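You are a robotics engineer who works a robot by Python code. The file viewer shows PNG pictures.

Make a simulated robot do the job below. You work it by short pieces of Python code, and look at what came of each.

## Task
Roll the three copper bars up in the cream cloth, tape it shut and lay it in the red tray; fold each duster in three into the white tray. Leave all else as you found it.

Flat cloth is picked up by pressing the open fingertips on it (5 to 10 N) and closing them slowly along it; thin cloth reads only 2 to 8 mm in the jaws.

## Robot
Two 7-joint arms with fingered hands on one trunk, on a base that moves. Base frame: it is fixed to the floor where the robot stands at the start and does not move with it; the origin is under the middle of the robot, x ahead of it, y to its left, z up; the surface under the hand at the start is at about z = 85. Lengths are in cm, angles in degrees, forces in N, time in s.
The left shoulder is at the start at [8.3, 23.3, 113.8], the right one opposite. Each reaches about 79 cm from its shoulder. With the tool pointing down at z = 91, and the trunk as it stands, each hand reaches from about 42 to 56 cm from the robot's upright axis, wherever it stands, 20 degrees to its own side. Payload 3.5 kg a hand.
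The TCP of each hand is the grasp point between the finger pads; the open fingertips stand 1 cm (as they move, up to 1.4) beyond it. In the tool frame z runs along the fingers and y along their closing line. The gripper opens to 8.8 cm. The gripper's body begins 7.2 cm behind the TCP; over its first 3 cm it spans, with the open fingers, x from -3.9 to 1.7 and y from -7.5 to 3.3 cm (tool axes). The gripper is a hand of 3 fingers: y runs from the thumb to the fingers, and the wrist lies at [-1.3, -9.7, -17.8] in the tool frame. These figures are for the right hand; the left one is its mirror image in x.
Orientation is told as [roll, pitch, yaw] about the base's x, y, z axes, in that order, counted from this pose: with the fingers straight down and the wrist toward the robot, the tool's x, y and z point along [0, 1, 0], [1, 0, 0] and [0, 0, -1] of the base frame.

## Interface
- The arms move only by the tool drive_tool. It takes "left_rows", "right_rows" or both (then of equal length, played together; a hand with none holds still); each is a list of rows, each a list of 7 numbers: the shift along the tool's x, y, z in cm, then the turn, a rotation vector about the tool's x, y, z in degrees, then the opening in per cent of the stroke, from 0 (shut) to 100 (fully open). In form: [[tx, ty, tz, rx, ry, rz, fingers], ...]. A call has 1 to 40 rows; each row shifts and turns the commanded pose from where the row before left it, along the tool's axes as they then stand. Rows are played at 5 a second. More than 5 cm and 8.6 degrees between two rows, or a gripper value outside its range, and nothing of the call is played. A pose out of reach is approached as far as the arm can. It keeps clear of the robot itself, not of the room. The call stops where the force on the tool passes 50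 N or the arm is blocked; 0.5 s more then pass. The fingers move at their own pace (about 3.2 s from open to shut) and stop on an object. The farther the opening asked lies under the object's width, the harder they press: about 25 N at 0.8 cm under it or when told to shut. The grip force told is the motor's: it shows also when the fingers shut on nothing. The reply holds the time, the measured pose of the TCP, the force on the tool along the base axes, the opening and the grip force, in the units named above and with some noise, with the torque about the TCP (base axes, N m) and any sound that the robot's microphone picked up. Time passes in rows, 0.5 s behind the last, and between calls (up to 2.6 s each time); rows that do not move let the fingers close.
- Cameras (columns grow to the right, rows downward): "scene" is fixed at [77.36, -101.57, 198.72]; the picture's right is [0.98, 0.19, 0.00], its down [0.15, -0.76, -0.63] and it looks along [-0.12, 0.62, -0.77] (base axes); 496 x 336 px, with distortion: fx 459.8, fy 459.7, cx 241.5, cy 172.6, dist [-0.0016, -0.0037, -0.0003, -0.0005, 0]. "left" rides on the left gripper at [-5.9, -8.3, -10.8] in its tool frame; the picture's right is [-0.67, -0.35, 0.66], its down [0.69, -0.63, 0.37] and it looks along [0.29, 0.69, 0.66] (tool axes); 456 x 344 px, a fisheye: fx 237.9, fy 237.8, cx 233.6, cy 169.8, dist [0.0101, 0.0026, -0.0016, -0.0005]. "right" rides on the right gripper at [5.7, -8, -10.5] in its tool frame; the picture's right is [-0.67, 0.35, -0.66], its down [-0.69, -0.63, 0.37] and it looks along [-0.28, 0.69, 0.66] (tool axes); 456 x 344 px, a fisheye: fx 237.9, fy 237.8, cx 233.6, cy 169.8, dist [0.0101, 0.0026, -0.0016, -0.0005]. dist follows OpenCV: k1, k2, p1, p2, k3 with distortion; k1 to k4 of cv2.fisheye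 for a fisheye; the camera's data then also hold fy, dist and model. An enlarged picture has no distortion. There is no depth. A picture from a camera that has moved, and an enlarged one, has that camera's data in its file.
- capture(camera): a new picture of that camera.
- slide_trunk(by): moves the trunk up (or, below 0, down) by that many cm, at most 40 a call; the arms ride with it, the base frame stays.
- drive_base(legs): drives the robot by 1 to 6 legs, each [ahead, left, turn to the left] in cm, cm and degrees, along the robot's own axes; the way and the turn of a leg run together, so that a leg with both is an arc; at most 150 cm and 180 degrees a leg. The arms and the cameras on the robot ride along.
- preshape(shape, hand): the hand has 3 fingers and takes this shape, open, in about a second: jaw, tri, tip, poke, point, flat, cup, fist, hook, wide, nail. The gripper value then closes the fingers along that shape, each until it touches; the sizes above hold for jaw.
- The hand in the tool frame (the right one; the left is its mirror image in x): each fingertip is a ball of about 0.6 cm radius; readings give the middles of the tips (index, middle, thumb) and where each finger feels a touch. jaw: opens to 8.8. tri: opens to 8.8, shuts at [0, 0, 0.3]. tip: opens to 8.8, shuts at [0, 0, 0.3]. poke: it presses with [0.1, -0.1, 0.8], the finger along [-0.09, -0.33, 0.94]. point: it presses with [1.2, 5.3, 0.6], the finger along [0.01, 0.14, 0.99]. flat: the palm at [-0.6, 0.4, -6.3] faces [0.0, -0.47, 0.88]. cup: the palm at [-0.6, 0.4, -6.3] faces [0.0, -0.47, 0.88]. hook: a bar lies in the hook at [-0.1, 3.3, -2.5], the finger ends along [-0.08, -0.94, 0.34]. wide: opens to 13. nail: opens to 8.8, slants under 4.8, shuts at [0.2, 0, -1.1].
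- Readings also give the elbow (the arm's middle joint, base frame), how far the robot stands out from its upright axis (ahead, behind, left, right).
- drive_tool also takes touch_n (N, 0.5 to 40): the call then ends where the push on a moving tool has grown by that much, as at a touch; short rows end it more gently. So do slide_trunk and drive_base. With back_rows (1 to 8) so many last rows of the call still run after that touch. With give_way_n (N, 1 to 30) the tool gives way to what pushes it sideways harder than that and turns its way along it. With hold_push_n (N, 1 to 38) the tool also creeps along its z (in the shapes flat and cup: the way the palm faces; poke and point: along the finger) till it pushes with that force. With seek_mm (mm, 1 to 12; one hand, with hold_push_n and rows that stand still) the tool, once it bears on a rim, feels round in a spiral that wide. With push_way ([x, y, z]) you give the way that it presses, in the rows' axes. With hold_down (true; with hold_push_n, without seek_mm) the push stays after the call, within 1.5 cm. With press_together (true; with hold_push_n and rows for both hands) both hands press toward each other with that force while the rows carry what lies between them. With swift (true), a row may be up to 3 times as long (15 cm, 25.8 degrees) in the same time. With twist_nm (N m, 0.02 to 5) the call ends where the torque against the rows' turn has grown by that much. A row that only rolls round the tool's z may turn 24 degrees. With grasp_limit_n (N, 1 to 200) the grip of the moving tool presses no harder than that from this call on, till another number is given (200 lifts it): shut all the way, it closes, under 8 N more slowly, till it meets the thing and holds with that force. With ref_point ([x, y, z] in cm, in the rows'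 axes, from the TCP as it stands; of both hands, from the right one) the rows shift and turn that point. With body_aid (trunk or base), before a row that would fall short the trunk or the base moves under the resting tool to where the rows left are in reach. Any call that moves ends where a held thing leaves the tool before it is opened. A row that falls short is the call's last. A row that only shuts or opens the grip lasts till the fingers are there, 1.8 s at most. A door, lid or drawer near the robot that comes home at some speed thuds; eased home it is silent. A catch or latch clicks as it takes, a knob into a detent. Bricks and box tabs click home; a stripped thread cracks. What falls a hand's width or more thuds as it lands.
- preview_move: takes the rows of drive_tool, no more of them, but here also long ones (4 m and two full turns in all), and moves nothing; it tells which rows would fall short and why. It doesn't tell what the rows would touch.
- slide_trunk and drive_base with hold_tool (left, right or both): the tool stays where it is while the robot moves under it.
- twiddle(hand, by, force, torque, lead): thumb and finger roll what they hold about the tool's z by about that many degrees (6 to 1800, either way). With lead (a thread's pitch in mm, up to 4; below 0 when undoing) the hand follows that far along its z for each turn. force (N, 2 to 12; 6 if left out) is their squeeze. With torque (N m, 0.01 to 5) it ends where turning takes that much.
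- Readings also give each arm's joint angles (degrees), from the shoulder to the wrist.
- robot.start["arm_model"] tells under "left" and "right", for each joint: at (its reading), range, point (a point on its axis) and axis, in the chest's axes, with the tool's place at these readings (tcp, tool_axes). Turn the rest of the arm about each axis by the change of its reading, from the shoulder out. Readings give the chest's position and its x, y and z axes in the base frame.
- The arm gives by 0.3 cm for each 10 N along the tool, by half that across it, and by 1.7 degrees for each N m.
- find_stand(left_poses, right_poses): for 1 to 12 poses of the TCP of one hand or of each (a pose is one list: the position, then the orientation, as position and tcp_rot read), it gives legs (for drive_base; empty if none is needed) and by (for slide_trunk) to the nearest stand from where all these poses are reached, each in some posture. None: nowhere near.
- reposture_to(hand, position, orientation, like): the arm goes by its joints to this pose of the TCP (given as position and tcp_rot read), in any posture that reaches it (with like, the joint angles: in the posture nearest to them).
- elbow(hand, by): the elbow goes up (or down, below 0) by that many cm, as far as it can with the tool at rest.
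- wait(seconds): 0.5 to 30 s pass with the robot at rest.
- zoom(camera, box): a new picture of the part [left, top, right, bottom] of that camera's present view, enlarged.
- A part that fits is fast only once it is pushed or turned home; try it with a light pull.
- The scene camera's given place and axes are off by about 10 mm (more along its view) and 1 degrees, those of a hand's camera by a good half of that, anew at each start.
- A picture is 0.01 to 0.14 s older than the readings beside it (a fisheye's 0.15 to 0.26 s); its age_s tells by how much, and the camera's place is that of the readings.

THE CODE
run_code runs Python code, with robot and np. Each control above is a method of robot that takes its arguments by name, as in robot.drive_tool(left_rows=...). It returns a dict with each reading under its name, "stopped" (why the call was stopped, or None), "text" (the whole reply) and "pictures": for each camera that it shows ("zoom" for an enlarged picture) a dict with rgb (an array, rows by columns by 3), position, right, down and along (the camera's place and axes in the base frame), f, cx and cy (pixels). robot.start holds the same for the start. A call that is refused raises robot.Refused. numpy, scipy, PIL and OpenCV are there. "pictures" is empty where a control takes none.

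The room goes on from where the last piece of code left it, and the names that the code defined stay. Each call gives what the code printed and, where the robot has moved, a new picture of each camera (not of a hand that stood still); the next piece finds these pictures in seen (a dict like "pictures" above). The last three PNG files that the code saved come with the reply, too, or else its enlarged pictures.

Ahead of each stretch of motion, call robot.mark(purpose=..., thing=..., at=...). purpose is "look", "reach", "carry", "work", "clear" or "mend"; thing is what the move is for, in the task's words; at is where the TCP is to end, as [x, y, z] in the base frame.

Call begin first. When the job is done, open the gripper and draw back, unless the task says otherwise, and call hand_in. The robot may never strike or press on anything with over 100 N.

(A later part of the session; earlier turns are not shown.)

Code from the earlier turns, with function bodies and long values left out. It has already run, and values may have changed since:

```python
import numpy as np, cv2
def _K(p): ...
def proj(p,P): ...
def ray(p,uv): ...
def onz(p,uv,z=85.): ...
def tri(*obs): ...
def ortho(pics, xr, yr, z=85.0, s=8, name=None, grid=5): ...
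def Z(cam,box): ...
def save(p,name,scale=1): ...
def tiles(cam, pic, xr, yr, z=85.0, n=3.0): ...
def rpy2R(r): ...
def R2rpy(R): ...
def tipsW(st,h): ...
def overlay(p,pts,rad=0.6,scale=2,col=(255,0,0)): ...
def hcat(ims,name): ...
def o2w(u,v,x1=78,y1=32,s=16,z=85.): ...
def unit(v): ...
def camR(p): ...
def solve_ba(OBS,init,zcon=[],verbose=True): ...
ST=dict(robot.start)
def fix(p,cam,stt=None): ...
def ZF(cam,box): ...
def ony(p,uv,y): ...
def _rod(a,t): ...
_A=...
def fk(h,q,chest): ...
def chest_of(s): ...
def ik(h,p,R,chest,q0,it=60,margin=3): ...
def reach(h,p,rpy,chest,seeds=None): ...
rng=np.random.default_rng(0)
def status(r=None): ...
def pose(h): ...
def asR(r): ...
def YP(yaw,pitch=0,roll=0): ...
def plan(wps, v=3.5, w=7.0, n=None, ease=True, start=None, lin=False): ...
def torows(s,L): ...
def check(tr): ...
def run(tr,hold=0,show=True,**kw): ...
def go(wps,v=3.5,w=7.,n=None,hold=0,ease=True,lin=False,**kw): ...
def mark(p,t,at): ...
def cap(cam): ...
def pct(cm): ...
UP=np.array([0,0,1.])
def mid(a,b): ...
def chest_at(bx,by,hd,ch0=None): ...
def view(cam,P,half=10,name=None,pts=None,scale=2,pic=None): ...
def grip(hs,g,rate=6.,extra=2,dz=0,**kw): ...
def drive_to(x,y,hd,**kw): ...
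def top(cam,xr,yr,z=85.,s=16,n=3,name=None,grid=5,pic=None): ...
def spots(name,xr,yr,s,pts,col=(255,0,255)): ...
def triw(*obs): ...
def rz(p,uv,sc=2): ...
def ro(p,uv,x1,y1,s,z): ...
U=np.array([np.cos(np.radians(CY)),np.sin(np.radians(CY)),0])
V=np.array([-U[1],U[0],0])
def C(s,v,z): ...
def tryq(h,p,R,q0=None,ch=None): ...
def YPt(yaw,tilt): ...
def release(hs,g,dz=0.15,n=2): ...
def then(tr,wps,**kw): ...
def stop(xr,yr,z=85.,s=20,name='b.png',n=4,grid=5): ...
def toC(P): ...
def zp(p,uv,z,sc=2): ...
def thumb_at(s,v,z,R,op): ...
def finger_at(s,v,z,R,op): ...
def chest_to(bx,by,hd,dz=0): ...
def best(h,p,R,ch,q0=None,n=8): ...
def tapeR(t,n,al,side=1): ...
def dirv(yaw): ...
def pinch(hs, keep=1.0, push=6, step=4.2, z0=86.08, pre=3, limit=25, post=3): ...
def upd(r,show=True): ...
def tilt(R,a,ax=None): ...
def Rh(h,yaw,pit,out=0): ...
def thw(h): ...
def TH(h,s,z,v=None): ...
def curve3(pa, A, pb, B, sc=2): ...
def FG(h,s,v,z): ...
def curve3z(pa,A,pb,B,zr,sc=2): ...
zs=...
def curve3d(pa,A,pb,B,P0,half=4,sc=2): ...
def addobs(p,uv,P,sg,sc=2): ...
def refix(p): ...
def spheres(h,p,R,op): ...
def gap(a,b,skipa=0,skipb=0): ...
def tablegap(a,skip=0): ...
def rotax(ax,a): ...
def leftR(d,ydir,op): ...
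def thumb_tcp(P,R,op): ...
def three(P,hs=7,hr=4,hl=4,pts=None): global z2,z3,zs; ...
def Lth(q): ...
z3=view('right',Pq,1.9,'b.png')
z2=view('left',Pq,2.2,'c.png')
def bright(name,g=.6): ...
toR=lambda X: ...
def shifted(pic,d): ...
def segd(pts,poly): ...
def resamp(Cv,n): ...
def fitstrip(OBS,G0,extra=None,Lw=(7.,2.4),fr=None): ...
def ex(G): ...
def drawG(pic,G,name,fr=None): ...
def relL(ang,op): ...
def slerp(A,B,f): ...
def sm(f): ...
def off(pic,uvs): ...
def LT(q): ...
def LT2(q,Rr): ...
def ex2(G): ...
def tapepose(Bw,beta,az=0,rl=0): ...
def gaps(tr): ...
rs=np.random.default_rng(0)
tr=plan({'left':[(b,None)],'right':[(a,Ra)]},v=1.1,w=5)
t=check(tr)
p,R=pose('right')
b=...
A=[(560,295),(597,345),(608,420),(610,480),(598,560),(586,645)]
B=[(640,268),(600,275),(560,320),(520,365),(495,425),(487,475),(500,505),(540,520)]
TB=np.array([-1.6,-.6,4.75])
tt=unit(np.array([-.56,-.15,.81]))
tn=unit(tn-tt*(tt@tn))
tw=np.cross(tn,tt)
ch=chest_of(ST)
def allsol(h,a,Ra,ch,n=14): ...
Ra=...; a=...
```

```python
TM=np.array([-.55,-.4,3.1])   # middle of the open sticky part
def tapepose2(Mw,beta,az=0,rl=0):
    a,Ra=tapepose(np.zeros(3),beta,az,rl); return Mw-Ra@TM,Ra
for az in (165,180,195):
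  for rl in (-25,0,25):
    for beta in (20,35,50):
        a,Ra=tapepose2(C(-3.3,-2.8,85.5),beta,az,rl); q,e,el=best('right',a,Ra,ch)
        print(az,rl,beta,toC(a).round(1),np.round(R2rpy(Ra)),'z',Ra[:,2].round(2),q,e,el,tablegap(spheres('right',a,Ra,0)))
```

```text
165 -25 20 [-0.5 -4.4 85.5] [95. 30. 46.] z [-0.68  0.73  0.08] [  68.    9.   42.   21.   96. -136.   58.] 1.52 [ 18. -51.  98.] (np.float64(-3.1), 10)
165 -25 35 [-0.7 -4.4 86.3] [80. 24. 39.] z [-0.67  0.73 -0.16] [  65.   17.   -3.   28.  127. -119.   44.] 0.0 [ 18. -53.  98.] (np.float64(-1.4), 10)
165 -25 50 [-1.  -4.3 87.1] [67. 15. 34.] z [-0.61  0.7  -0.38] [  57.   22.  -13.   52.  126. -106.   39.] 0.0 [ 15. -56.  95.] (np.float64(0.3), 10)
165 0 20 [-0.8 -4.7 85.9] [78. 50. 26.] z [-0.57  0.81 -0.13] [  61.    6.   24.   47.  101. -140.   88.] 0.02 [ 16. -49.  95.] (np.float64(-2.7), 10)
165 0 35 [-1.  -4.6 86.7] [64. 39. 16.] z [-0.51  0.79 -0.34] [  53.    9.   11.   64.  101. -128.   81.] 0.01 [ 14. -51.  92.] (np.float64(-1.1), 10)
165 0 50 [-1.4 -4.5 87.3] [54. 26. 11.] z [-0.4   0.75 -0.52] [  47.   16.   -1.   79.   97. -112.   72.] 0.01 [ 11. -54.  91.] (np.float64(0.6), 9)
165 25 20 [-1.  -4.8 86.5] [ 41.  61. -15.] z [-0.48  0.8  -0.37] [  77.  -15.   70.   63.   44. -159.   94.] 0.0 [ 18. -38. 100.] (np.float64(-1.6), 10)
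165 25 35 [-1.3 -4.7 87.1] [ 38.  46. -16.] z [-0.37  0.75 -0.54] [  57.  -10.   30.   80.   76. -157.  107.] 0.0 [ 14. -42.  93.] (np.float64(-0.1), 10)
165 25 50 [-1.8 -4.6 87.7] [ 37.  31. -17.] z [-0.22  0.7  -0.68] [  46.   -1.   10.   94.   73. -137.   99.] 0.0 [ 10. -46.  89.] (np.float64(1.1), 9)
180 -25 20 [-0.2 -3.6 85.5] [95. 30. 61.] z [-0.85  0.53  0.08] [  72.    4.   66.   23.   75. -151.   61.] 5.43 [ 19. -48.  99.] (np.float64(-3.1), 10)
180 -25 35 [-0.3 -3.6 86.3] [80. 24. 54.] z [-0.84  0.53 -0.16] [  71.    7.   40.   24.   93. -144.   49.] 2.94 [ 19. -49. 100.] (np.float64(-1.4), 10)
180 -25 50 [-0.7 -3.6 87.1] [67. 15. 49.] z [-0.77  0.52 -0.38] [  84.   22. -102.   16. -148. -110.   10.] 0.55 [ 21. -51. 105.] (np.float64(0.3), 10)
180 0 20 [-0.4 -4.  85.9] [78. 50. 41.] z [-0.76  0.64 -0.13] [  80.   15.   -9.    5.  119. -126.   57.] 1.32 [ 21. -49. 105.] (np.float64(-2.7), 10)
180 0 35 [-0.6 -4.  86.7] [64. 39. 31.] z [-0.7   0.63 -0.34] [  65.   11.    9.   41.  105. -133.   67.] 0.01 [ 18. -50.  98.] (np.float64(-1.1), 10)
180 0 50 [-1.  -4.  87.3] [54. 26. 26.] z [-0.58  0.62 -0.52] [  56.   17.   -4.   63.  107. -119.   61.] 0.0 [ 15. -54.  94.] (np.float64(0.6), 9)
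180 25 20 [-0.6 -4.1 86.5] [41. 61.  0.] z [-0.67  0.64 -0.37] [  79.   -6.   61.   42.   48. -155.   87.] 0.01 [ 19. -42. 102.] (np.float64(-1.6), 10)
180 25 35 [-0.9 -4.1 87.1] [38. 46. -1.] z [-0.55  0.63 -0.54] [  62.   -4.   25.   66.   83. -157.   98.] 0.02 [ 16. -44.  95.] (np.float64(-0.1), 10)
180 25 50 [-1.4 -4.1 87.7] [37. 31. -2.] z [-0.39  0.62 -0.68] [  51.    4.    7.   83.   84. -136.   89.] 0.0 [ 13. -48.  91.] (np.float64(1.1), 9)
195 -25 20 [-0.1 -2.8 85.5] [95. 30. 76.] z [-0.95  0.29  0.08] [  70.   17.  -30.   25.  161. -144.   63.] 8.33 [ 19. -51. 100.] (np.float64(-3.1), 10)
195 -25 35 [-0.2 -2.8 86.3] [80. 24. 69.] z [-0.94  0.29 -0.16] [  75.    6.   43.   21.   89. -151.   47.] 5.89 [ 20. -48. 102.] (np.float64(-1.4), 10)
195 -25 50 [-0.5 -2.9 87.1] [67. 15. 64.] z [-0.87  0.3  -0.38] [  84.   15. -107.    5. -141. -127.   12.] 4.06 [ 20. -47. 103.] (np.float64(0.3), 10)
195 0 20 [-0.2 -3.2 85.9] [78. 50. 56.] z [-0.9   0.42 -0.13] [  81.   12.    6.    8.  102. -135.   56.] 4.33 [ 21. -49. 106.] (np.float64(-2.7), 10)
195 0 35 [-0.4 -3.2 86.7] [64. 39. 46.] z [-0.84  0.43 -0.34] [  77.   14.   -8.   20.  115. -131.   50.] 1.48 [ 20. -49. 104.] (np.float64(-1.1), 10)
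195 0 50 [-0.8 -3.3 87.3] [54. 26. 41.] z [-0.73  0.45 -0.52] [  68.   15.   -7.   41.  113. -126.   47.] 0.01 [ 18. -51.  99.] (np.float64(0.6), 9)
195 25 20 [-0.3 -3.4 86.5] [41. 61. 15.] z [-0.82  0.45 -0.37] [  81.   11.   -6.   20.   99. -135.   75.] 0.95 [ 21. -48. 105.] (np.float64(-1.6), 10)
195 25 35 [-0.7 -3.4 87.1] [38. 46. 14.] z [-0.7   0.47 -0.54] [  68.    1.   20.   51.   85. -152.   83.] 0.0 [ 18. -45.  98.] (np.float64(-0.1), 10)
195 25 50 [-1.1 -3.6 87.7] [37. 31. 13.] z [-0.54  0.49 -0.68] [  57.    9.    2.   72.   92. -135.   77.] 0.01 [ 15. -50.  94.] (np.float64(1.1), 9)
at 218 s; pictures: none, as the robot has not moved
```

```python
ch=chest_of(ST); opL=8.0
def mid_tcp(P,Rr,op,h='left'): return P-Rr@np.array([.9 if h=='left' else -.9,op/2+.58,.3])
for rl,beta in [(25,50),(25,60),(10,55),(35,50)]:
    a,Ra=tapepose2(C(-3.2,-2.8,85.6),beta,180,rl); SRr=spheres('right',a,Ra,0); SRo=spheres('right',a,Ra,2)
    print(rl,beta,toC(a).round(1),np.round(R2rpy(Ra)),best('right',a,Ra,ch)[:2],tablegap(SRr),tablegap(SRo),'low pts',[toC(c).round(1).tolist() for c in SRr[0][[8,9,10]]])
    for rol,pit,yaw in [(-15,-25,-6),(-20,-30,-15),(-20,-35,-25),(-25,-20,-6),(-20,-40,-6)]:
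        Rb=YP(yaw,pit,rol); b=mid_tcp(C(-2.7,-2.6,85.85),Rb,opL); SL=spheres('left',b,Rb,opL)
        print('   ',(rol,pit,yaw),toC(b).round(1),best('left',b,Rb,ch)[:2],gap(SL,SRr),gap(SL,SRo)[0],'idx z',SL[0][4].round(1)[2])
```

```text
25 50 [-1.3 -4.1 87.8] [37. 31. -2.] (array([  51.,    4.,    7.,   83.,   84., -136.,   89.]), np.float64(0.0)) (np.float64(1.2), 9) (np.float64(0.7), 8) low pts [[-1.2, -4.6, 86.8], [0.3, -5.2, 86.9], [2.3, -6.3, 87.3]]
    (-15, -25, -6) [-7.1 -3.4 84.4] (array([ 47.,  16., -59., 107.,  12., -95., 109.]), np.float64(0.01)) (np.float64(-0.5), (np.int64(5), np.int64(0))) -0.4 idx z 86.2
    (-20, -30, -15) [-7.  -2.6 84.1] (array([ 42.,  22., -57., 110.,   3., -70.,  97.]), np.float64(0.0)) (np.float64(-0.2), (np.int64(5), np.int64(0))) -0.2 idx z 86.3
    (-20, -35, -25) [-6.8 -1.9 83.7] (array([ 38.,  26., -53., 109.,  -0., -50.,  83.]), np.float64(0.0)) (np.float64(0.1), (np.int64(5), np.int64(0))) -0.1 idx z 86.3
    (-25, -20, -6) [-7.2 -3.3 84.9] (array([ 45.,  19., -55., 110.,  16., -84., 106.]), np.float64(0.0)) (np.float64(-0.5), (np.int64(5), np.int64(0))) -0.2 idx z 86.4
    (-20, -40, -6) [-6.6 -3.3 83.4] (array([ 39.,  17., -62., 104., -18., -75., 109.]), np.float64(0.0)) (np.float64(-0.1), (np.int64(5), np.int64(0))) -0.2 idx z 86.2
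25 60 [-1.7 -4.1 88.1] [36. 21. -3.] (array([  46.,   12.,   -3.,   93.,   80., -120.,   83.]), np.float64(0.0)) (np.float64(1.5), 8) (np.float64(1.2), 8) low pts [[-1.4, -4.6, 87.1], [-0.0, -5.2, 87.5], [1.9, -6.3, 88.2]]
    (-15, -25, -6) [-7.1 -3.4 84.4] (array([ 47.,  16., -59., 107.,  12., -95., 109.]), np.float64(0.01)) (np.float64(-0.5), (np.int64(5), np.int64(0))) -0.5 idx z 86.2
    (-20, -30, -15) [-7.  -2.6 84.1] (array([ 42.,  22., -57., 110.,   3., -70.,  97.]), np.float64(0.0)) (np.float64(-0.4), (np.int64(5), np.int64(0))) -0.2 idx z 86.3
    (-20, -35, -25) [-6.8 -1.9 83.7] (array([ 38.,  26., -53., 109.,  -0., -50.,  83.]), np.float64(0.0)) (np.float64(-0.2), (np.int64(5), np.int64(0))) -0.2 idx z 86.3
    (-25, -20, -6) [-7.2 -3.3 84.9] (array([ 45.,  19., -55., 110.,  16., -84., 106.]), np.float64(0.0)) (np.float64(-0.5), (np.int64(5), np.int64(0))) 0.1 idx z 86.4
    (-20, -40, -6) [-6.6 -3.3 83.4] (array([ 39.,  17., -62., 104., -18., -75., 109.]), np.float64(0.0)) (np.float64(-0.3), (np.int64(5), np.int64(0))) -0.2 idx z 86.2
10 55 [-1.2 -4.1 87.8] [46. 25. 14.] (array([  51.,   16.,   -3.,   78.,   96., -117.,   69.]), np.float64(0.01)) (np.float64(1.1), 8) (np.float64(0.7), 8) low pts [[-0.9, -4.4, 86.7], [0.6, -4.6, 86.9], [2.7, -5.3, 87.3]]
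    (-15, -25, -6) [-7.1 -3.4 84.4] (array([ 47.,  16., -59., 107.,  12., -95., 109.]), np.float64(0.01)) (np.float64(-0.4), (np.int64(5), np.int64(0))) -0.2 idx z 86.2
    (-20, -30, -15) [-7.  -2.6 84.1] (array([ 42.,  22., -57., 110.,   3., -70.,  97.]), np.float64(0.0)) (np.float64(-0.1), (np.int64(5), np.int64(0))) -0.2 idx z 86.3
    (-20, -35, -25) [-6.8 -1.9 83.7] (array([ 38.,  26., -53., 109.,  -0., -50.,  83.]), np.float64(0.0)) (np.float64(0.2), (np.int64(5), np.int64(0))) -0.0 idx z 86.3
    (-25, -20, -6) [-7.2 -3.3 84.9] (array([ 45.,  19., -55., 110.,  16., -84., 106.]), np.float64(0.0)) (np.float64(-0.4), (np.int64(5), np.int64(0))) -0.1 idx z 86.4
    (-20, -40, -6) [-6.6 -3.3 83.4] (array([ 39.,  17., -62., 104., -18., -75., 109.]), np.float64(0.0)) (np.float64(-0.0), (np.int64(5), np.int64(0))) -0.1 idx z 86.2
35 50 [-1.5 -4.1 87.9] [ 29.  31. -14.] (array([  51.,   -3.,   11.,   88.,   73., -145.,   96.]), np.float64(0.0)) (np.float64(1.4), 8) (np.float64(0.9), 8) low pts [[-1.4, -4.7, 87.0], [-0.1, -5.4, 87.2], [1.8, -6.7, 87.7]]
    (-15, -25, -6) [-7.1 -3.4 84.4] (array([ 47.,  16., -59., 107.,  12., -95., 109.]), np.float64(0.01)) (np.float64(-0.5), (np.int64(5), np.int64(0))) -0.8 idx z 86.2
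    (-20, -30, -15) [-7.  -2.6 84.1] (array([ 42.,  22., -57., 110.,   3., -70.,  97.]), np.float64(0.0)) (np.float64(-0.3), (np.int64(5), np.int64(0))) -0.4 idx z 86.3
    (-20, -35, -25) [-6.8 -1.9 83.7] (array([ 38.,  26., -53., 109.,  -0., -50.,  83.]), np.float64(0.0)) (np.float64(-0.0), (np.int64(5), np.int64(0))) -0.2 idx z 86.3
    (-25, -20, -6) [-7.2 -3.3 84.9] (array([ 45.,  19., -55., 110.,  16., -84., 106.]), np.float64(0.0)) (np.float64(-0.5), (np.int64(5), np.int64(0))) -0.3 idx z 86.4
    (-20, -40, -6) [-6.6 -3.3 83.4] (array([ 39.,  17., -62., 104., -18., -75., 109.]), np.float64(0.0)) (np.float64(-0.2), (np.int64(5), np.int64(0))) -0.2 idx z 86.2
at 218 s; pictures: none, as the robot has not moved
```

```python
p,R=pose('right'); pl,Rl=pose('left'); opL=8.5
aL,RaL=tapepose2(C(-3.2,-2.8,85.6),52,180,25)
aW=aL+UP*6.5-V*6.5+U*1.
RP=YP(-10,-15,-10); b0=mid_tcp(C(-1.0,-2.2,85.9),RP,opL); b1=mid_tcp(C(2.5,-2.2,85.9),RP,opL)
print(best('left',b0,RP,ch),best('left',b1,RP,ch),best('right',aW,RaL,ch))
for b in (b0,b1): print(gap(spheres('left',b,RP,opL),spheres('right',aW,RaL,0)),toC(spheres('left',b,RP,opL)[0][0]).round(1))
def tapegap(tr): 
    out=[]
    for l,(a,Ra,g) in zip(tr['left'],tr['right']):
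        S=spheres('left',l[0],l[1],l[2]*.088); out.append(round(float(min((np.linalg.norm(S[0]-(a+Ra@q),axis=1)-S[1]).min() for q in (TB,TM))),1))
    return out
bestc=None
for k in range(300):
    f1=rs.uniform(.05,.4); g1=rs.uniform(.35,.7)
    l1=pl+(b0+UP*6-pl)*f1+rs.uniform(-1,1,3)*[1,0,1]+V*rs.uniform(0,4)
    r1=p+(aW-p)*g1-V*rs.uniform(0,4)
    l2=b0+UP*rs.uniform(2.5,4.5)+U*rs.uniform(-.5,.5)+V*rs.uniform(0,1.5)
    tr=plan({'left':[(l1,slerp(Rl,RP,f1),pct(8)),(l2,RP,pct(opL)),(b0+UP*.8,RP)],'right':[(r1,slerp(R,RaL,g1)),(aW,slerp(R,RaL,.96)),(aW,RaL)]},v=[2.5,2.5,1.2],w=7.5)
    g=np.array(gaps(tr)); L=np.linalg.norm(l1-pl)+np.linalg.norm(l2-l1)+np.linalg.norm(b0-l2)+np.linalg.norm(r1-p)+np.linalg.norm(aW-r1)
    c=max(0,3-g[:,0].min())*10+max(0,3-min(tapegap(tr)))*10+L*.5+len(g)*.5
    if bestc is None or c<bestc[0]: bestc=(c,tr)
tr=bestc[1]; print(gaps(tr),tapegap(tr)); print([toC(a+Ra@TB).round(1).tolist() for a,Ra,g in tr['right']]); check(tr)
```

```text
(array([  55.,   17.,  -56.,  105.,   33., -101.,  105.]), np.float64(0.0), array([19., -0., 92.])) (array([ 58.,  17., -54.,  98.,  32., -94., 101.]), np.float64(0.01), array([20., -1., 94.])) (array([  57.,    9.,   16.,   85.,  104., -160.,  104.]), np.float64(0.0), array([ 15., -51.,  94.]))
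(np.float64(7.1), (np.int64(6), np.int64(4))) [-10.4  -2.4  83.5]
(np.float64(6.9), (np.int64(7), np.int64(4))) [-6.9 -2.4 83.5]
[(3.8, 8.5, 7.4), (4.3, 8.5, 7.4), (4.9, 8.3, 7.4), (4.5, 8.1, 7.5), (3.4, 7.9, 7.6), (3.2, 7.6, 7.7), (3.7, 7.2, 7.7), (3.8, 6.6, 7.7), (5.2, 5.4, 7.8), (8.3, 4.2, 7.8), (7.1, 4.7, 7.8), (6.6, 3.4, 7.8), (6.6, 2.3, 7.8), (6.6, 1.4, 7.8), (6.7, 1.1, 7.8)] [9.4, 10.2, 11.0, 11.7, 12.2, 12.4, 12.3, 11.4, 10.2, 9.7, 7.6, 6.5, 6.0, 5.8, 5.7]
[[-4.7, -8.4, 89.2], [-4.5, -9.0, 89.0], [-4.3, -9.7, 88.8], [-4.1, -10.1, 88.7], [-4.0, -10.5, 88.7], [-3.9, -10.6, 88.7], [-3.8, -10.5, 88.8], [-3.7, -10.3, 89.0], [-3.4, -10.1, 89.3], [-3.1, -9.9, 89.6], [-3.0, -9.7, 89.9], [-3.1, -9.5, 90.2], [-3.2, -9.3, 90.4], [-3.3, -9.2, 90.5], [-3.3, -9.2, 90.5]]
preview(15 rows): every row is in reach
left fingertips at the last pose, as now bent (base frame): [[40.0, -35.7, 86.8], [40.3, -34.3, 86.6], [31.3, -33.6, 84.5]]
right fingertips at the last pose, as now bent (base frame): [[40.7, -42.1, 94.1], [39.9, -43.3, 93.5], [39.9, -42.5, 94.3]]
at 221 s; pictures: scene
```

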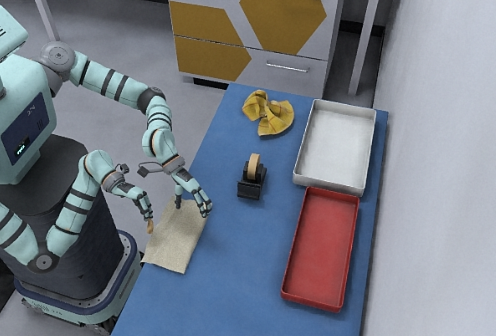

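```python
mark('reach','cream cloth',b0)
r=run(tr)
if not r['stopped']:
    mark('work','cream cloth',b1)
    r=go({'left':[(b0+U*.5,None),(b1,None)]},v=.55,hold=1)
    print(toC(tipsW(ST,'left')).round(2))
_=stop((30,56),(-52,-18),85.2,26,'a.png')
p,R=pose('right'); zb=view('right',p+R@TM,3,'b.png',[p+R@TB]); zc=view('left',C(-3,-3,85),8,'c.png')
```

```text
t 225.1 stopped: None | base [-13.88, -22.64, -6.5]
  l [35.66, -34.43, 85.87] [-9.9, -15.2, -9.7] F [1.4, 2.1, 0.0] open 8.4 grip 0.1 q [55, 17, -55, 107, 34, -104, 106]
  r [40.29, -42.76, 94.33] [37.0, 29.4, -2.4] F [1.5, 0.4, 1.0] open 0.0 grip 6.3 q [55, 22, 2, 86, 105, -139, 98]
  > left joints allow a turn about the tool's z of: [70.0, -50.0]
  > right joints allow a turn about the tool's z of: [80.0, -100.0]
t 227.3 stopped: None | base [-13.88, -22.64, -6.5]
  l [39.15, -34.66, 85.11] [-10.0, -15.3, -9.7] F [-1.4, 3.3, -0.7] open 8.12 grip 0.0 q [58, 18, -56, 99, 33, -95, 103]
  r [40.27, -42.74, 94.35] [37.0, 29.4, -2.4] F [1.9, -0.6, 0.6] open 0.0 grip 7.2 q [55, 22, 2, 86, 105, -139, 98]
  > left joints allow a turn about the tool's z of: [70.0, -60.0]
[[ 2.21  2.38 -7.08]
 [-3.52 -2.04 -2.35]
 [-7.28 -1.64 83.68]]
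at 227 s; pictures: scene, right, left, a.png, b.png, c.png
```

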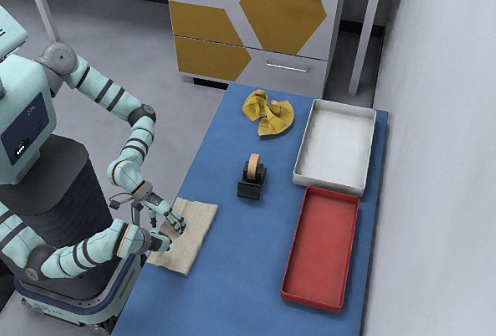

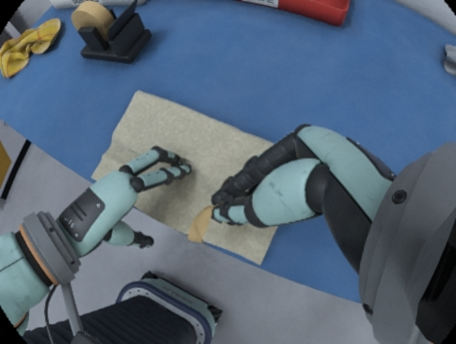

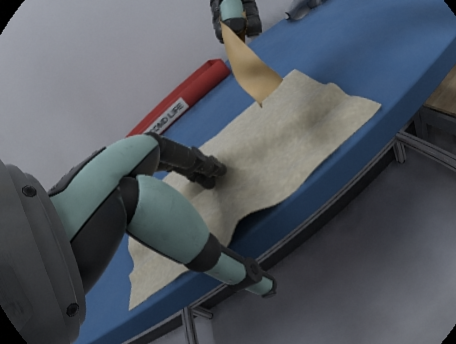

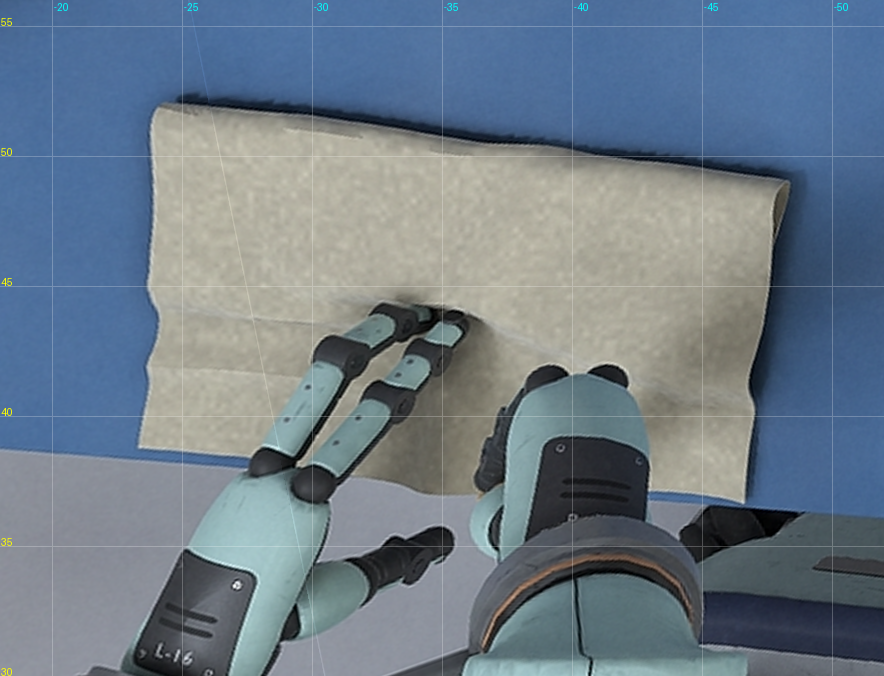

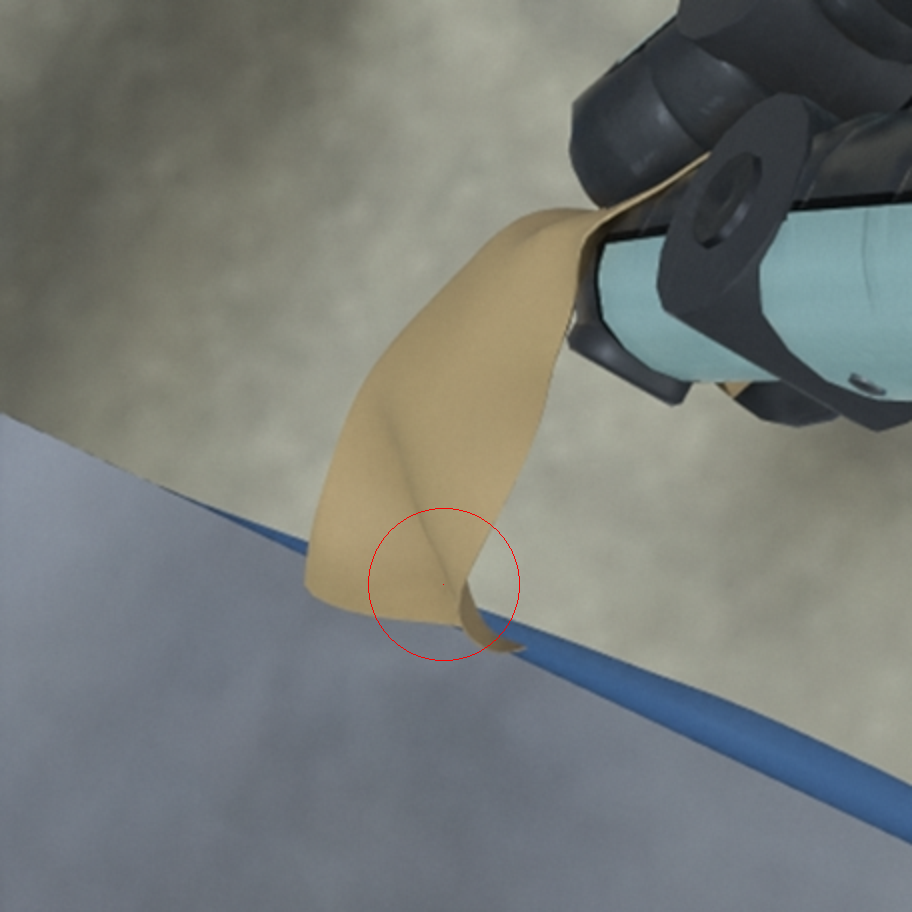

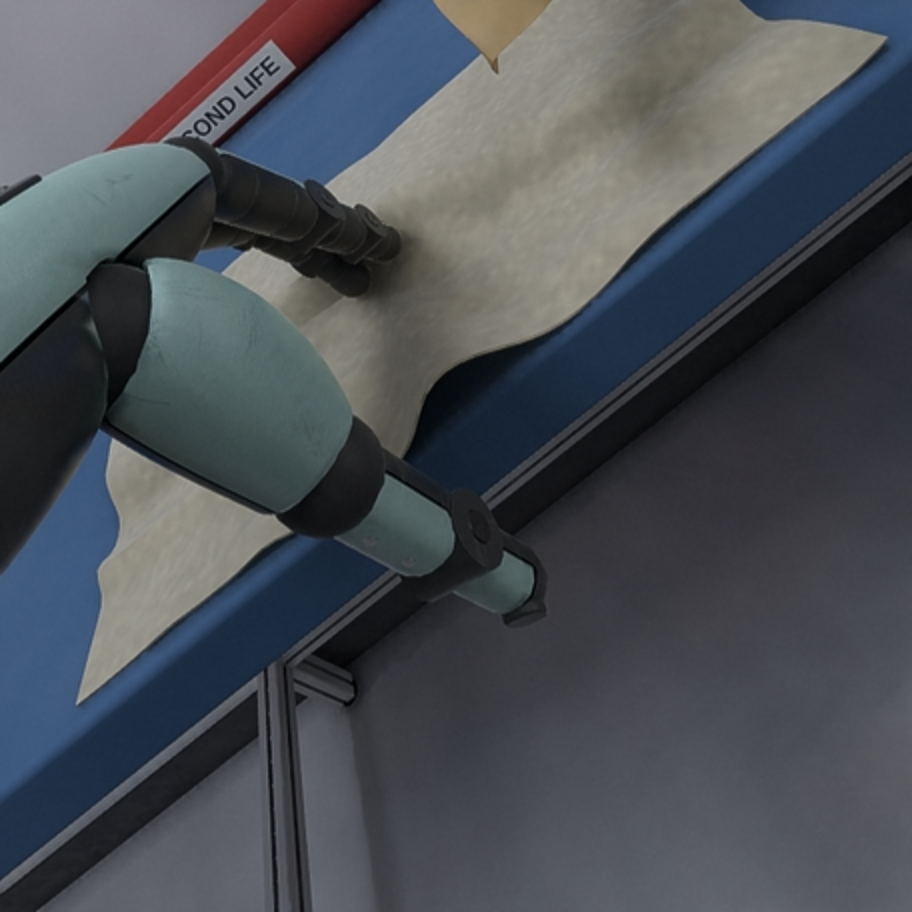

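```python
zr=view('right',C(-3.8,-4,85),7,'b.png'); zl=view('left',C(-3.5,-4.5,85),6,'c.png'); zt=view('left',p+R@TM,4,'a.png',[p+R@TB,p+R@TM])
print([toC(q).round(2).tolist() for q in tipsW(ST,'left')])
```

```text
[[2.21, -3.52, 86.13], [2.38, -2.04, 85.93], [-7.08, -2.35, 83.68]]
at 227 s; pictures: b.png, c.png, a.png
```

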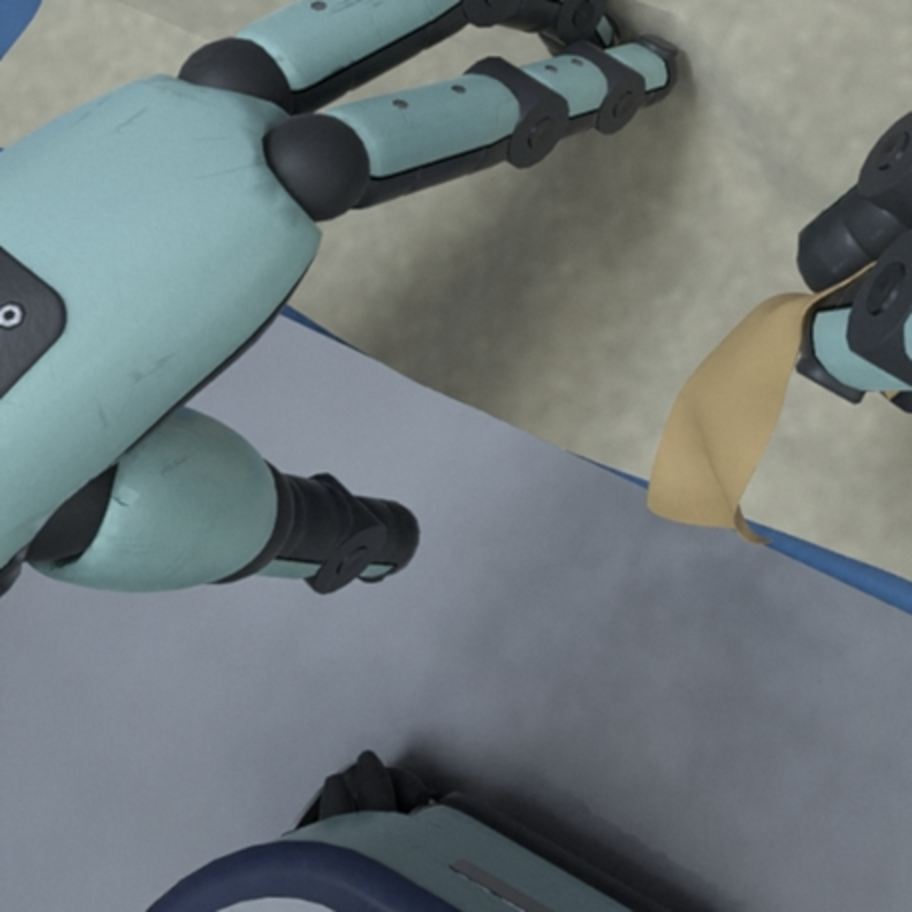

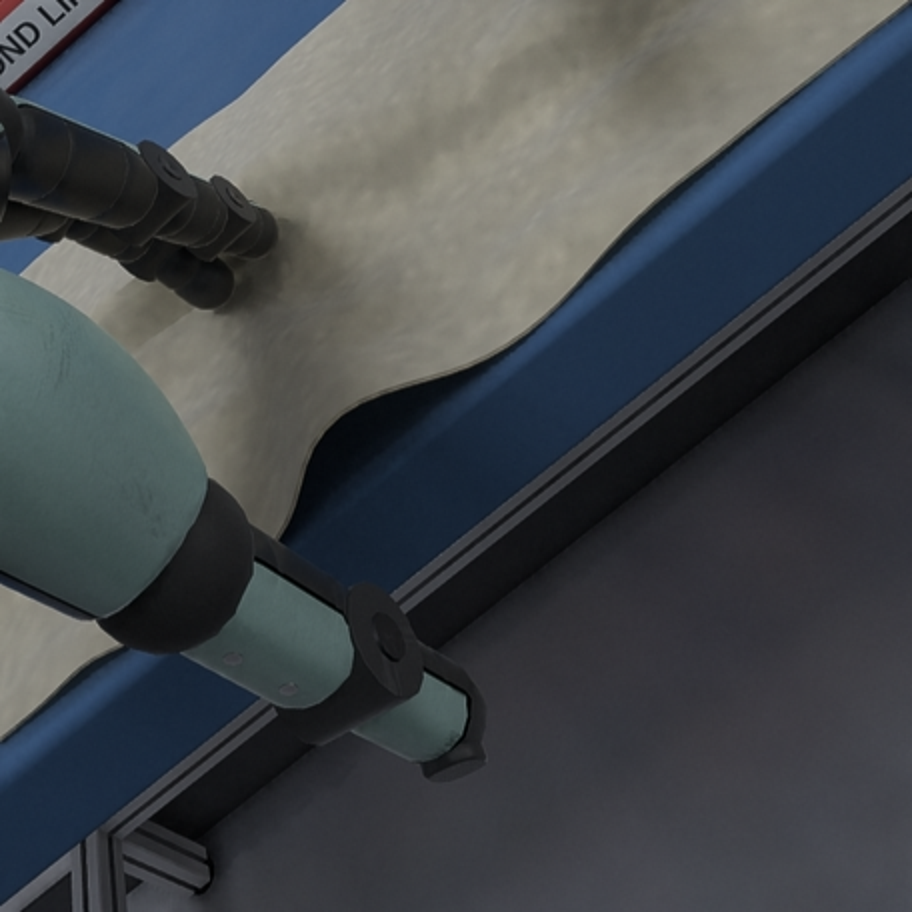

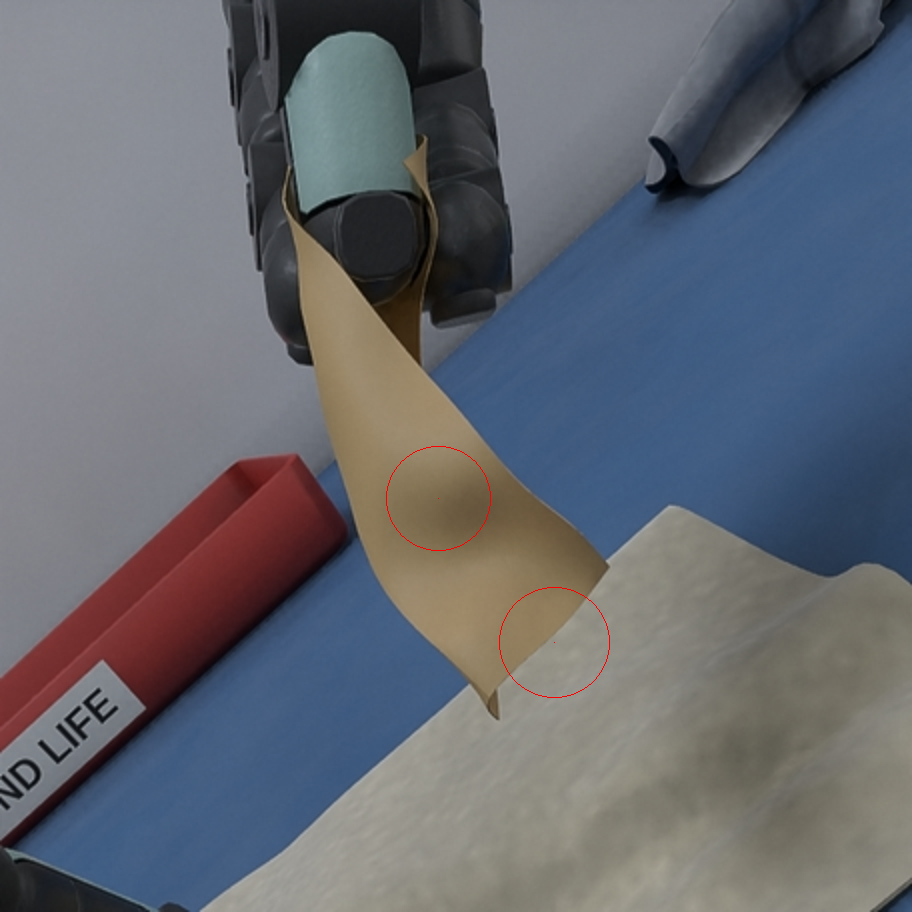

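```python
A=[(285,530),(305,470),(335,425),(370,400),(430,378),(500,350),(560,305),(620,235),(700,170),(800,95)]
B=[(230,265),(290,305),(335,340),(380,362),(430,388),(500,420),(570,452),(645,478),(750,520),(830,548),(910,585)]
for uv,Xs in zip(A,curve3d(zl,A,zr,B,C(-3.5,-4.5,85),half=6)): print(uv,[toC(X).round(2).tolist() for X in Xs])
for nm,a,b in [('L corner',(768,543),(609,567)),('R corner',(680,524),(498,719))]:
    X,e=triw(rz(zr,a),rz(zt,b)); print(nm,toR(X).round(2),toC(X).round(2),e.round(2))
PTS={'Lc':(-2.28,-.73,4.08),'Rc':(-1.0,-.45,5.43),'n1':(-.14,-.67,1.53),'n2':(-.83,-1.07,2.63),'n3':(-1.72,-1.1,3.74),'f1':(.42,.5,2.11),'f2':(.13,.41,2.98),'f3':(-.02,.07,3.74),'f4':(-.44,-.32,4.6),'kink':(-.11,.72,2.16)}
for k,q in PTS.items(): print(k,toC(aL+RaL@np.array(q)).round(2))
print('table edge s at v=-5:',toC([40.3+.075*-37,-37,85]).round(2))
```

```text
(285, 530) [[-4.21, -1.77, 85.3]]
(305, 470) [[-4.14, -2.68, 85.91]]
(335, 425) [[-4.12, -3.5, 86.2]]
(370, 400) [[-4.08, -4.13, 86.12]]
(430, 378) [[-4.09, -4.99, 85.74]]
(500, 350) [[-4.01, -6.04, 85.24]]
(560, 305) [[-3.93, -7.16, 85.12]]
(620, 235) [[-3.8, -8.49, 85.34]]
(700, 170) [[-3.63, -10.03, 85.2]]
(800, 95) []
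L corner [-2.14 -0.92  4.17] [-3.55 -9.91 90.78] [0.01 0.01]
R corner [-1.19 -0.87  5.44] [-3.81 -8.4  90.37] [0.26 0.26]
Lc [-4.33 -3.67 84.17]
Rc [-4.35 -1.83 83.76]
n1 [-2.66 -3.38 87.04]
n2 [-3.65 -3.33 86.11]
n3 [-4.37 -3.42 84.88]
f1 [-1.76 -2.53 86.36]
f2 [-2.28 -2.27 85.64]
f3 [-2.93 -1.98 85.2 ]
f4 [-3.74 -1.84 84.57]
kink [-1.72 -2.92 85.94]
table edge s at v=-5: [-3.74 -5.1  85.  ]
at 227 s; pictures: none, as the robot has not moved
```

```python
ch=chest_of(ST); TM=(np.array(PTS['n2'])+np.array(PTS['f3']))/2
def bundlegap(S):
    c=np.array([toC(x) for x in S[0]]); ds=np.maximum(2.6-c[:,0],0); dz=np.maximum(c[:,2]-86.4,0); return round(float((np.hypot(ds,dz)-S[1]).min()),1)
v0=-4.6; out=[]
for az in (170,180,190,200):
  for rl in (0,12,25):
    for beta in (30,38,46):
        a,Ra=tapepose2(C(-4.3,v0,85.85),beta,az,rl); S=spheres('right',a,Ra,0); tg=tablegap(S)[0]; bg=bundlegap(S)
        if tg<.35 or bg<.2: continue
        q,e=ik('right',a,Ra,ch,ST['right_joint angles'],margin=5)
        if e>.1: continue
        bb=None
        for rol in (-8,-15,-25):
          for pit in (-20,-30,-40,-50):
            for yaw in (10,-6,-25,-45):
                Rb=YP(yaw,pit,rol); b=mid_tcp(C(-3.55,v0-.1,85.85),Rb,8.5); SL=spheres('left',b,Rb,8.5); g=gap(SL,S)[0]
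                if tablegap((SL[0][:4],SL[1][:4]))[0]<1.5 or SL[0][4][2]<85.95: continue
                if bb is None or g-.004*abs(pit)>bb[0]: bb=(g-.004*abs(pit),g,(rol,pit,yaw))
        out.append((bb[1],az,rl,beta,tg,bg,bb[2],toC(a).round(1).tolist(),np.round(R2rpy(Ra)).tolist(),q.round().tolist()))
for o in sorted(out,reverse=True)[:14]: print(*o)
```

```text
0.9 170 25 38 0.4 0.3 (-15, -50, -45) [-2.2, -6.4, 87.5] [38.0, 43.0, -12.0] [50.0, 16.0, -2.0, 82.0, 98.0, -134.0, 107.0]
0.9 170 12 46 0.7 0.5 (-25, -50, -45) [-2.2, -6.4, 87.6] [48.0, 33.0, 3.0] [48.0, 11.0, 6.0, 82.0, 95.0, -131.0, 88.0]
0.8 170 25 46 1.1 1.1 (-25, -50, -45) [-2.5, -6.4, 87.8] [37.0, 35.0, -12.0] [47.0, 13.0, -0.0, 90.0, 90.0, -132.0, 103.0]
0.7 180 25 46 1.1 0.6 (-8, -50, -45) [-2.2, -6.1, 87.8] [37.0, 35.0, -2.0] [51.0, 13.0, -0.0, 83.0, 95.0, -135.0, 94.0]
at 227 s; pictures: none, as the robot has not moved
```

```python
p,R=pose('right'); pl,Rl=pose('left'); v0=-5.2
aL,RaL=tapepose2(C(-4.3,v0,85.85),45,178,25)
RLp=YP(-42,-47,-12); mt=tipsW(ST,'left')[1]
h1=mid_tcp(mt-U*1.3+UP*1.3,slerp(Rl,RLp,.1),8.5); h2=mid_tcp(C(-3.0,v0+4.3,89.2),slerp(Rl,RLp,.7),8.5); h3=mid_tcp(C(-5.6,v0+3.2,88.8),RLp,8.5)
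tr=plan({'left':[(h1,slerp(Rl,RLp,.1)),(h2,slerp(Rl,RLp,.7)),(h3,RLp)],'right':[(p+(aL-p)*.05,None),(aL+UP*4.2-V*2.6,slerp(R,RaL,.7)),(aL+UP*1.4,RaL)]},v=1.3,w=6)
print(gaps(tr),tapegap(tr)); t=check(tr)
if 'every row' in t and min(g[0] for g in gaps(tr))>1.2 and min(tapegap(tr))>1.:
    mark('carry','tape',aL); r=run(tr,hold=1)
    p,R=pose('right'); P=C(-3.8,v0,86.3); three(P,6,4.5,4.5)
```

```text
[(6.9, 0.8, 7.7), (6.2, 1.6, 7.5), (5.9, 2.1, 7.2), (6.0, 2.5, 6.8), (6.3, 2.9, 6.4), (6.2, 3.3, 5.9), (5.9, 3.6, 5.3), (5.5, 3.7, 4.6), (4.8, 3.6, 3.7), (4.1, 3.6, 2.8), (4.0, 3.6, 2.5)] [6.1, 6.1, 5.7, 5.8, 5.9, 5.7, 5.2, 4.4, 3.5, 3.1, 3.0]
preview(11 rows): every row is in reach
left fingertips at the last pose, as now bent (base frame): [[34.9, -34.6, 89.0], [36.0, -33.7, 88.8], [30.3, -29.8, 81.9]]
right fingertips at the last pose, as now bent (base frame): [[39.4, -38.1, 88.9], [38.4, -39.3, 88.4], [38.6, -38.6, 89.2]]
t 230.2 stopped: None | base [-13.88, -22.64, -6.5]
  l [32.72, -31.77, 85.57] [-12.0, -46.7, -42.1] F [5.1, 4.1, -2.0] open 8.12 grip 0.1 q [44, 40, -64, 114, -24, -36, 98]
  r [38.98, -38.75, 89.19] [37.0, 35.9, -4.0] F [0.8, 1.1, -0.1] open 0.0 grip 6.8 q [51, 16, -1, 85, 99, -137, 100]
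  > left joints allow a turn about the tool's z of: [270.0, -80.0]
  > right joints allow a turn about the tool's z of: [80.0, -110.0]
at 230 s; pictures: scene, right, left, a.png, b.png, c.png
```

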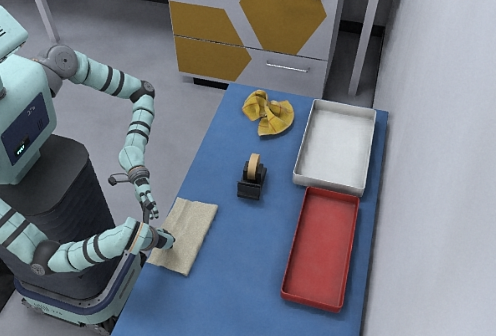

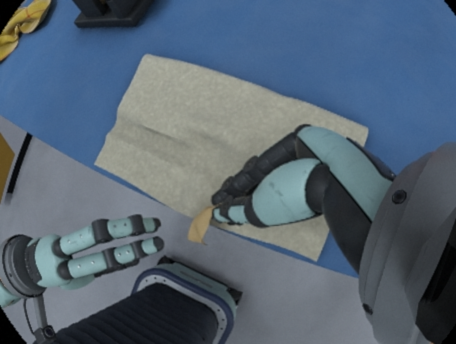

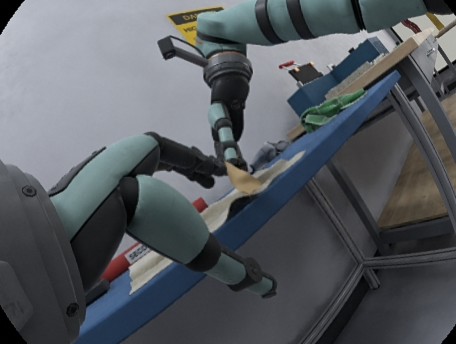

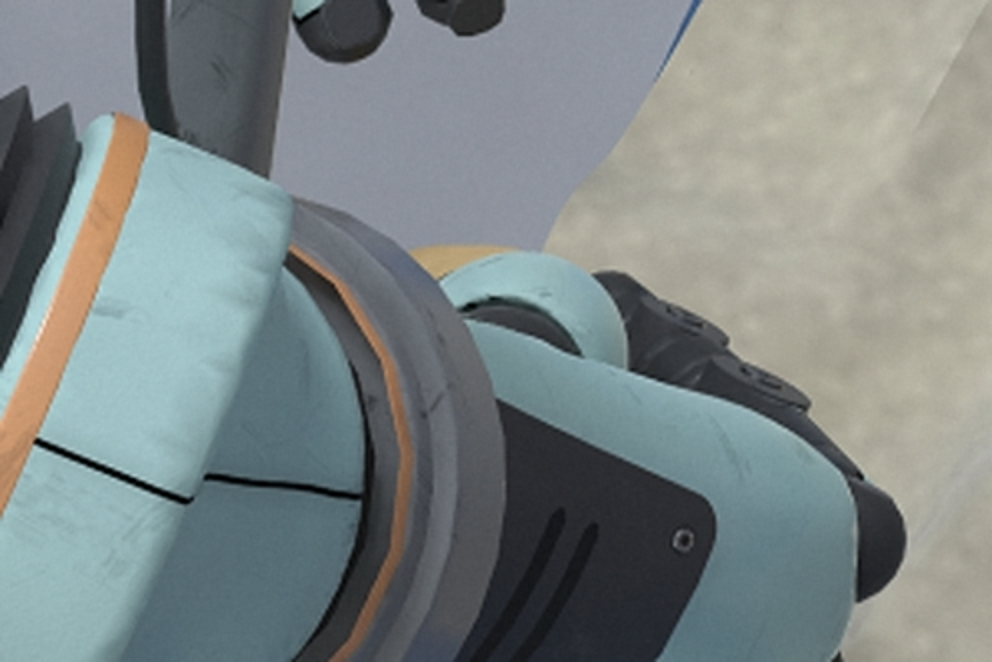

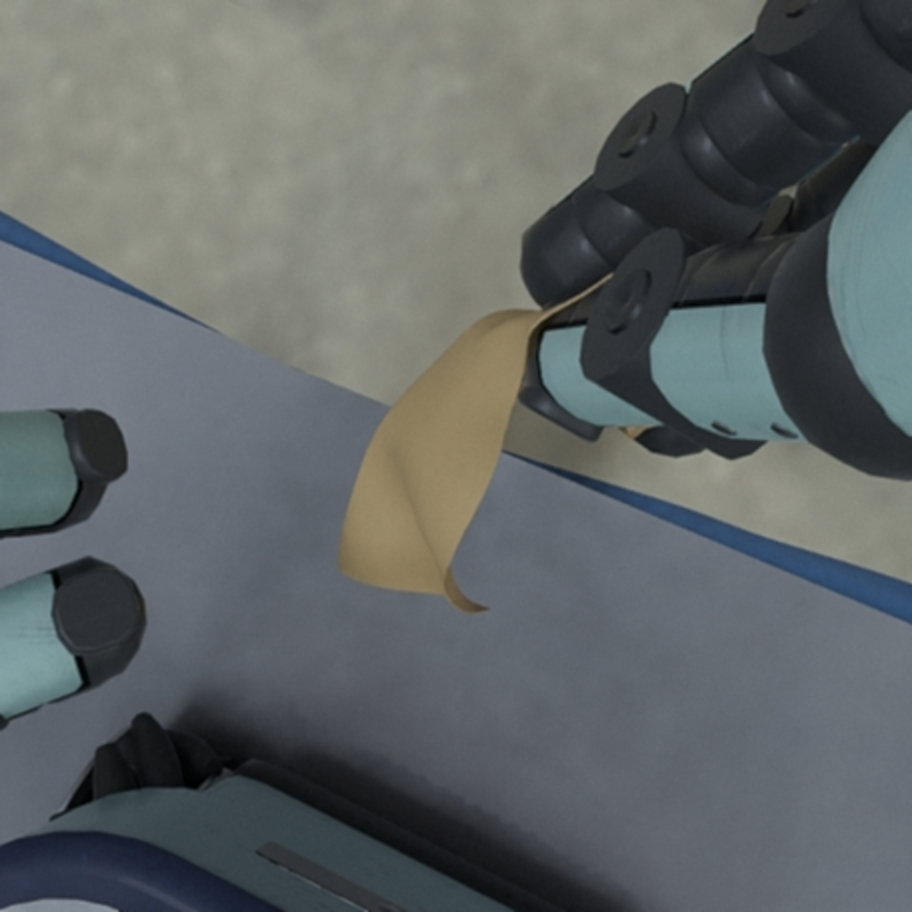

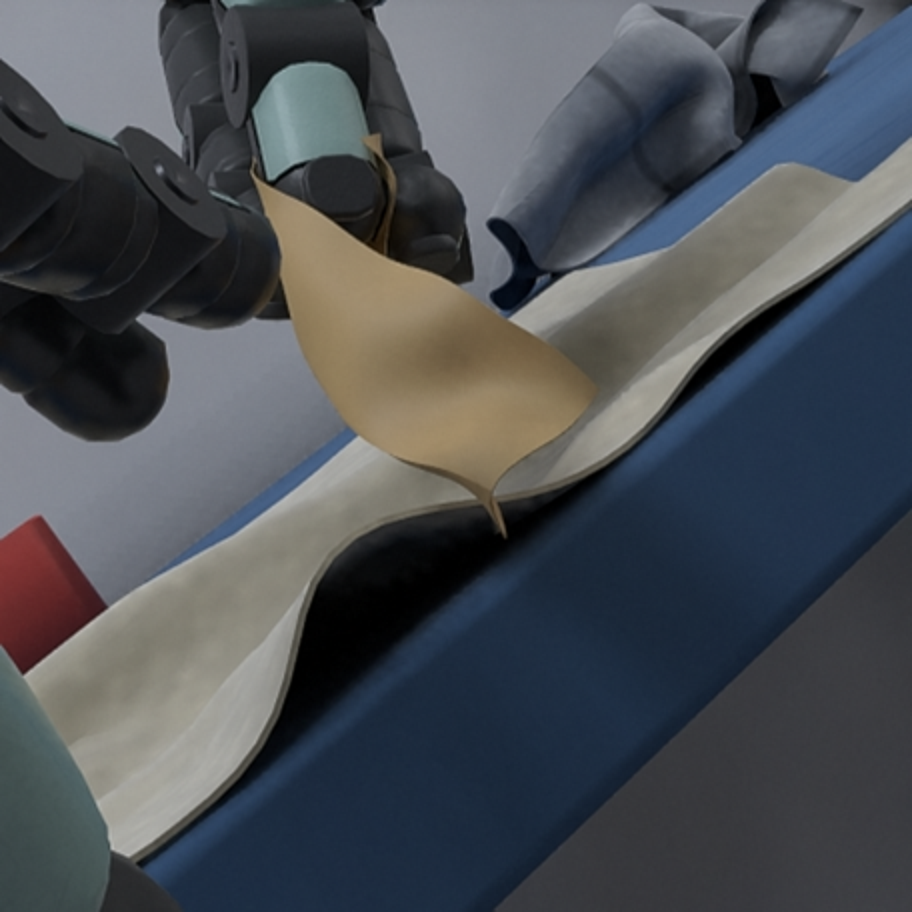

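```python
A=[(250,760),(295,650),(320,565),(370,525),(450,503),(540,490),(610,460),(680,385),(740,320)]
B=[(0,213),(100,266),(220,332),(300,372),(390,407),(500,450),(580,474),(700,510),(800,545),(910,577)]
for uv,Xs in zip(A,curve3d(z2,A,z3,B,C(-3.5,-4.5,85),half=6)): print(uv,[toC(X).round(2).tolist() for X in Xs])
for nm,a,b in [('L corner',(488,609),(597,387))]:
    X,e=triw(rz(z3,a),rz(z2,b)); print(nm,toR(X).round(2),toC(X).round(2),e.round(2))
A=[(528,350),(512,410),(495,470),(470,520),(450,570)]
B=[(262,180),(330,222),(385,258),(440,278),(500,315),(560,352),(597,387)]
for uv,Xs in zip(A,curve3d(z3,A,z2,B,p+R@TM)): print('near',uv,[toC(X).round(2).tolist() for X in Xs])
for k,q in PTS.items(): print(k,toC(p+R@np.array(q)).round(2))
print([toC(q).round(2).tolist() for q in tipsW(ST,'right')])
```

```text
(250, 760) [[-4.17, -1.35, 85.21]]
(295, 650) [[-4.17, -2.35, 85.74]]
(320, 565) [[-4.12, -3.1, 86.22]]
(370, 525) [[-4.08, -3.79, 86.21]]
(450, 503) [[-4.08, -4.65, 85.89]]
(540, 490) [[-4.07, -5.57, 85.41]]
(610, 460) [[-3.98, -6.5, 85.17]]
(680, 385) [[-3.82, -7.87, 85.29]]
(740, 320) [[-3.69, -9.11, 85.4]]
L corner [-2.1  -0.92  4.18] [-5.59 -5.96 86.  ] [0.04 0.04]
near (528, 350) [[-2.76, -5.95, 89.46]]
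near (512, 410) [[-3.36, -5.91, 88.8]]
near (495, 470) [[-4.0, -5.86, 88.14]]
near (470, 520) [[-4.56, -5.77, 87.82]]
near (450, 570) [[-5.17, -5.69, 87.31]]
Lc [-5.44 -6.16 85.87]
Rc [-5.45 -4.32 85.45]
n1 [-3.45 -5.92 88.52]
n2 [-4.53 -5.84 87.71]
n3 [-5.39 -5.91 86.58]
f1 [-2.6  -5.1  87.74]
f2 [-3.19 -4.83 87.09]
f3 [-3.88 -4.51 86.72]
f4 [-4.75 -4.35 86.19]
kink [-2.62 -5.5  87.32]
[[-1.65, -5.93, 88.9], [-2.57, -7.22, 88.4], [-2.51, -6.56, 89.18]]
at 230 s; pictures: none, as the robot has not moved
```

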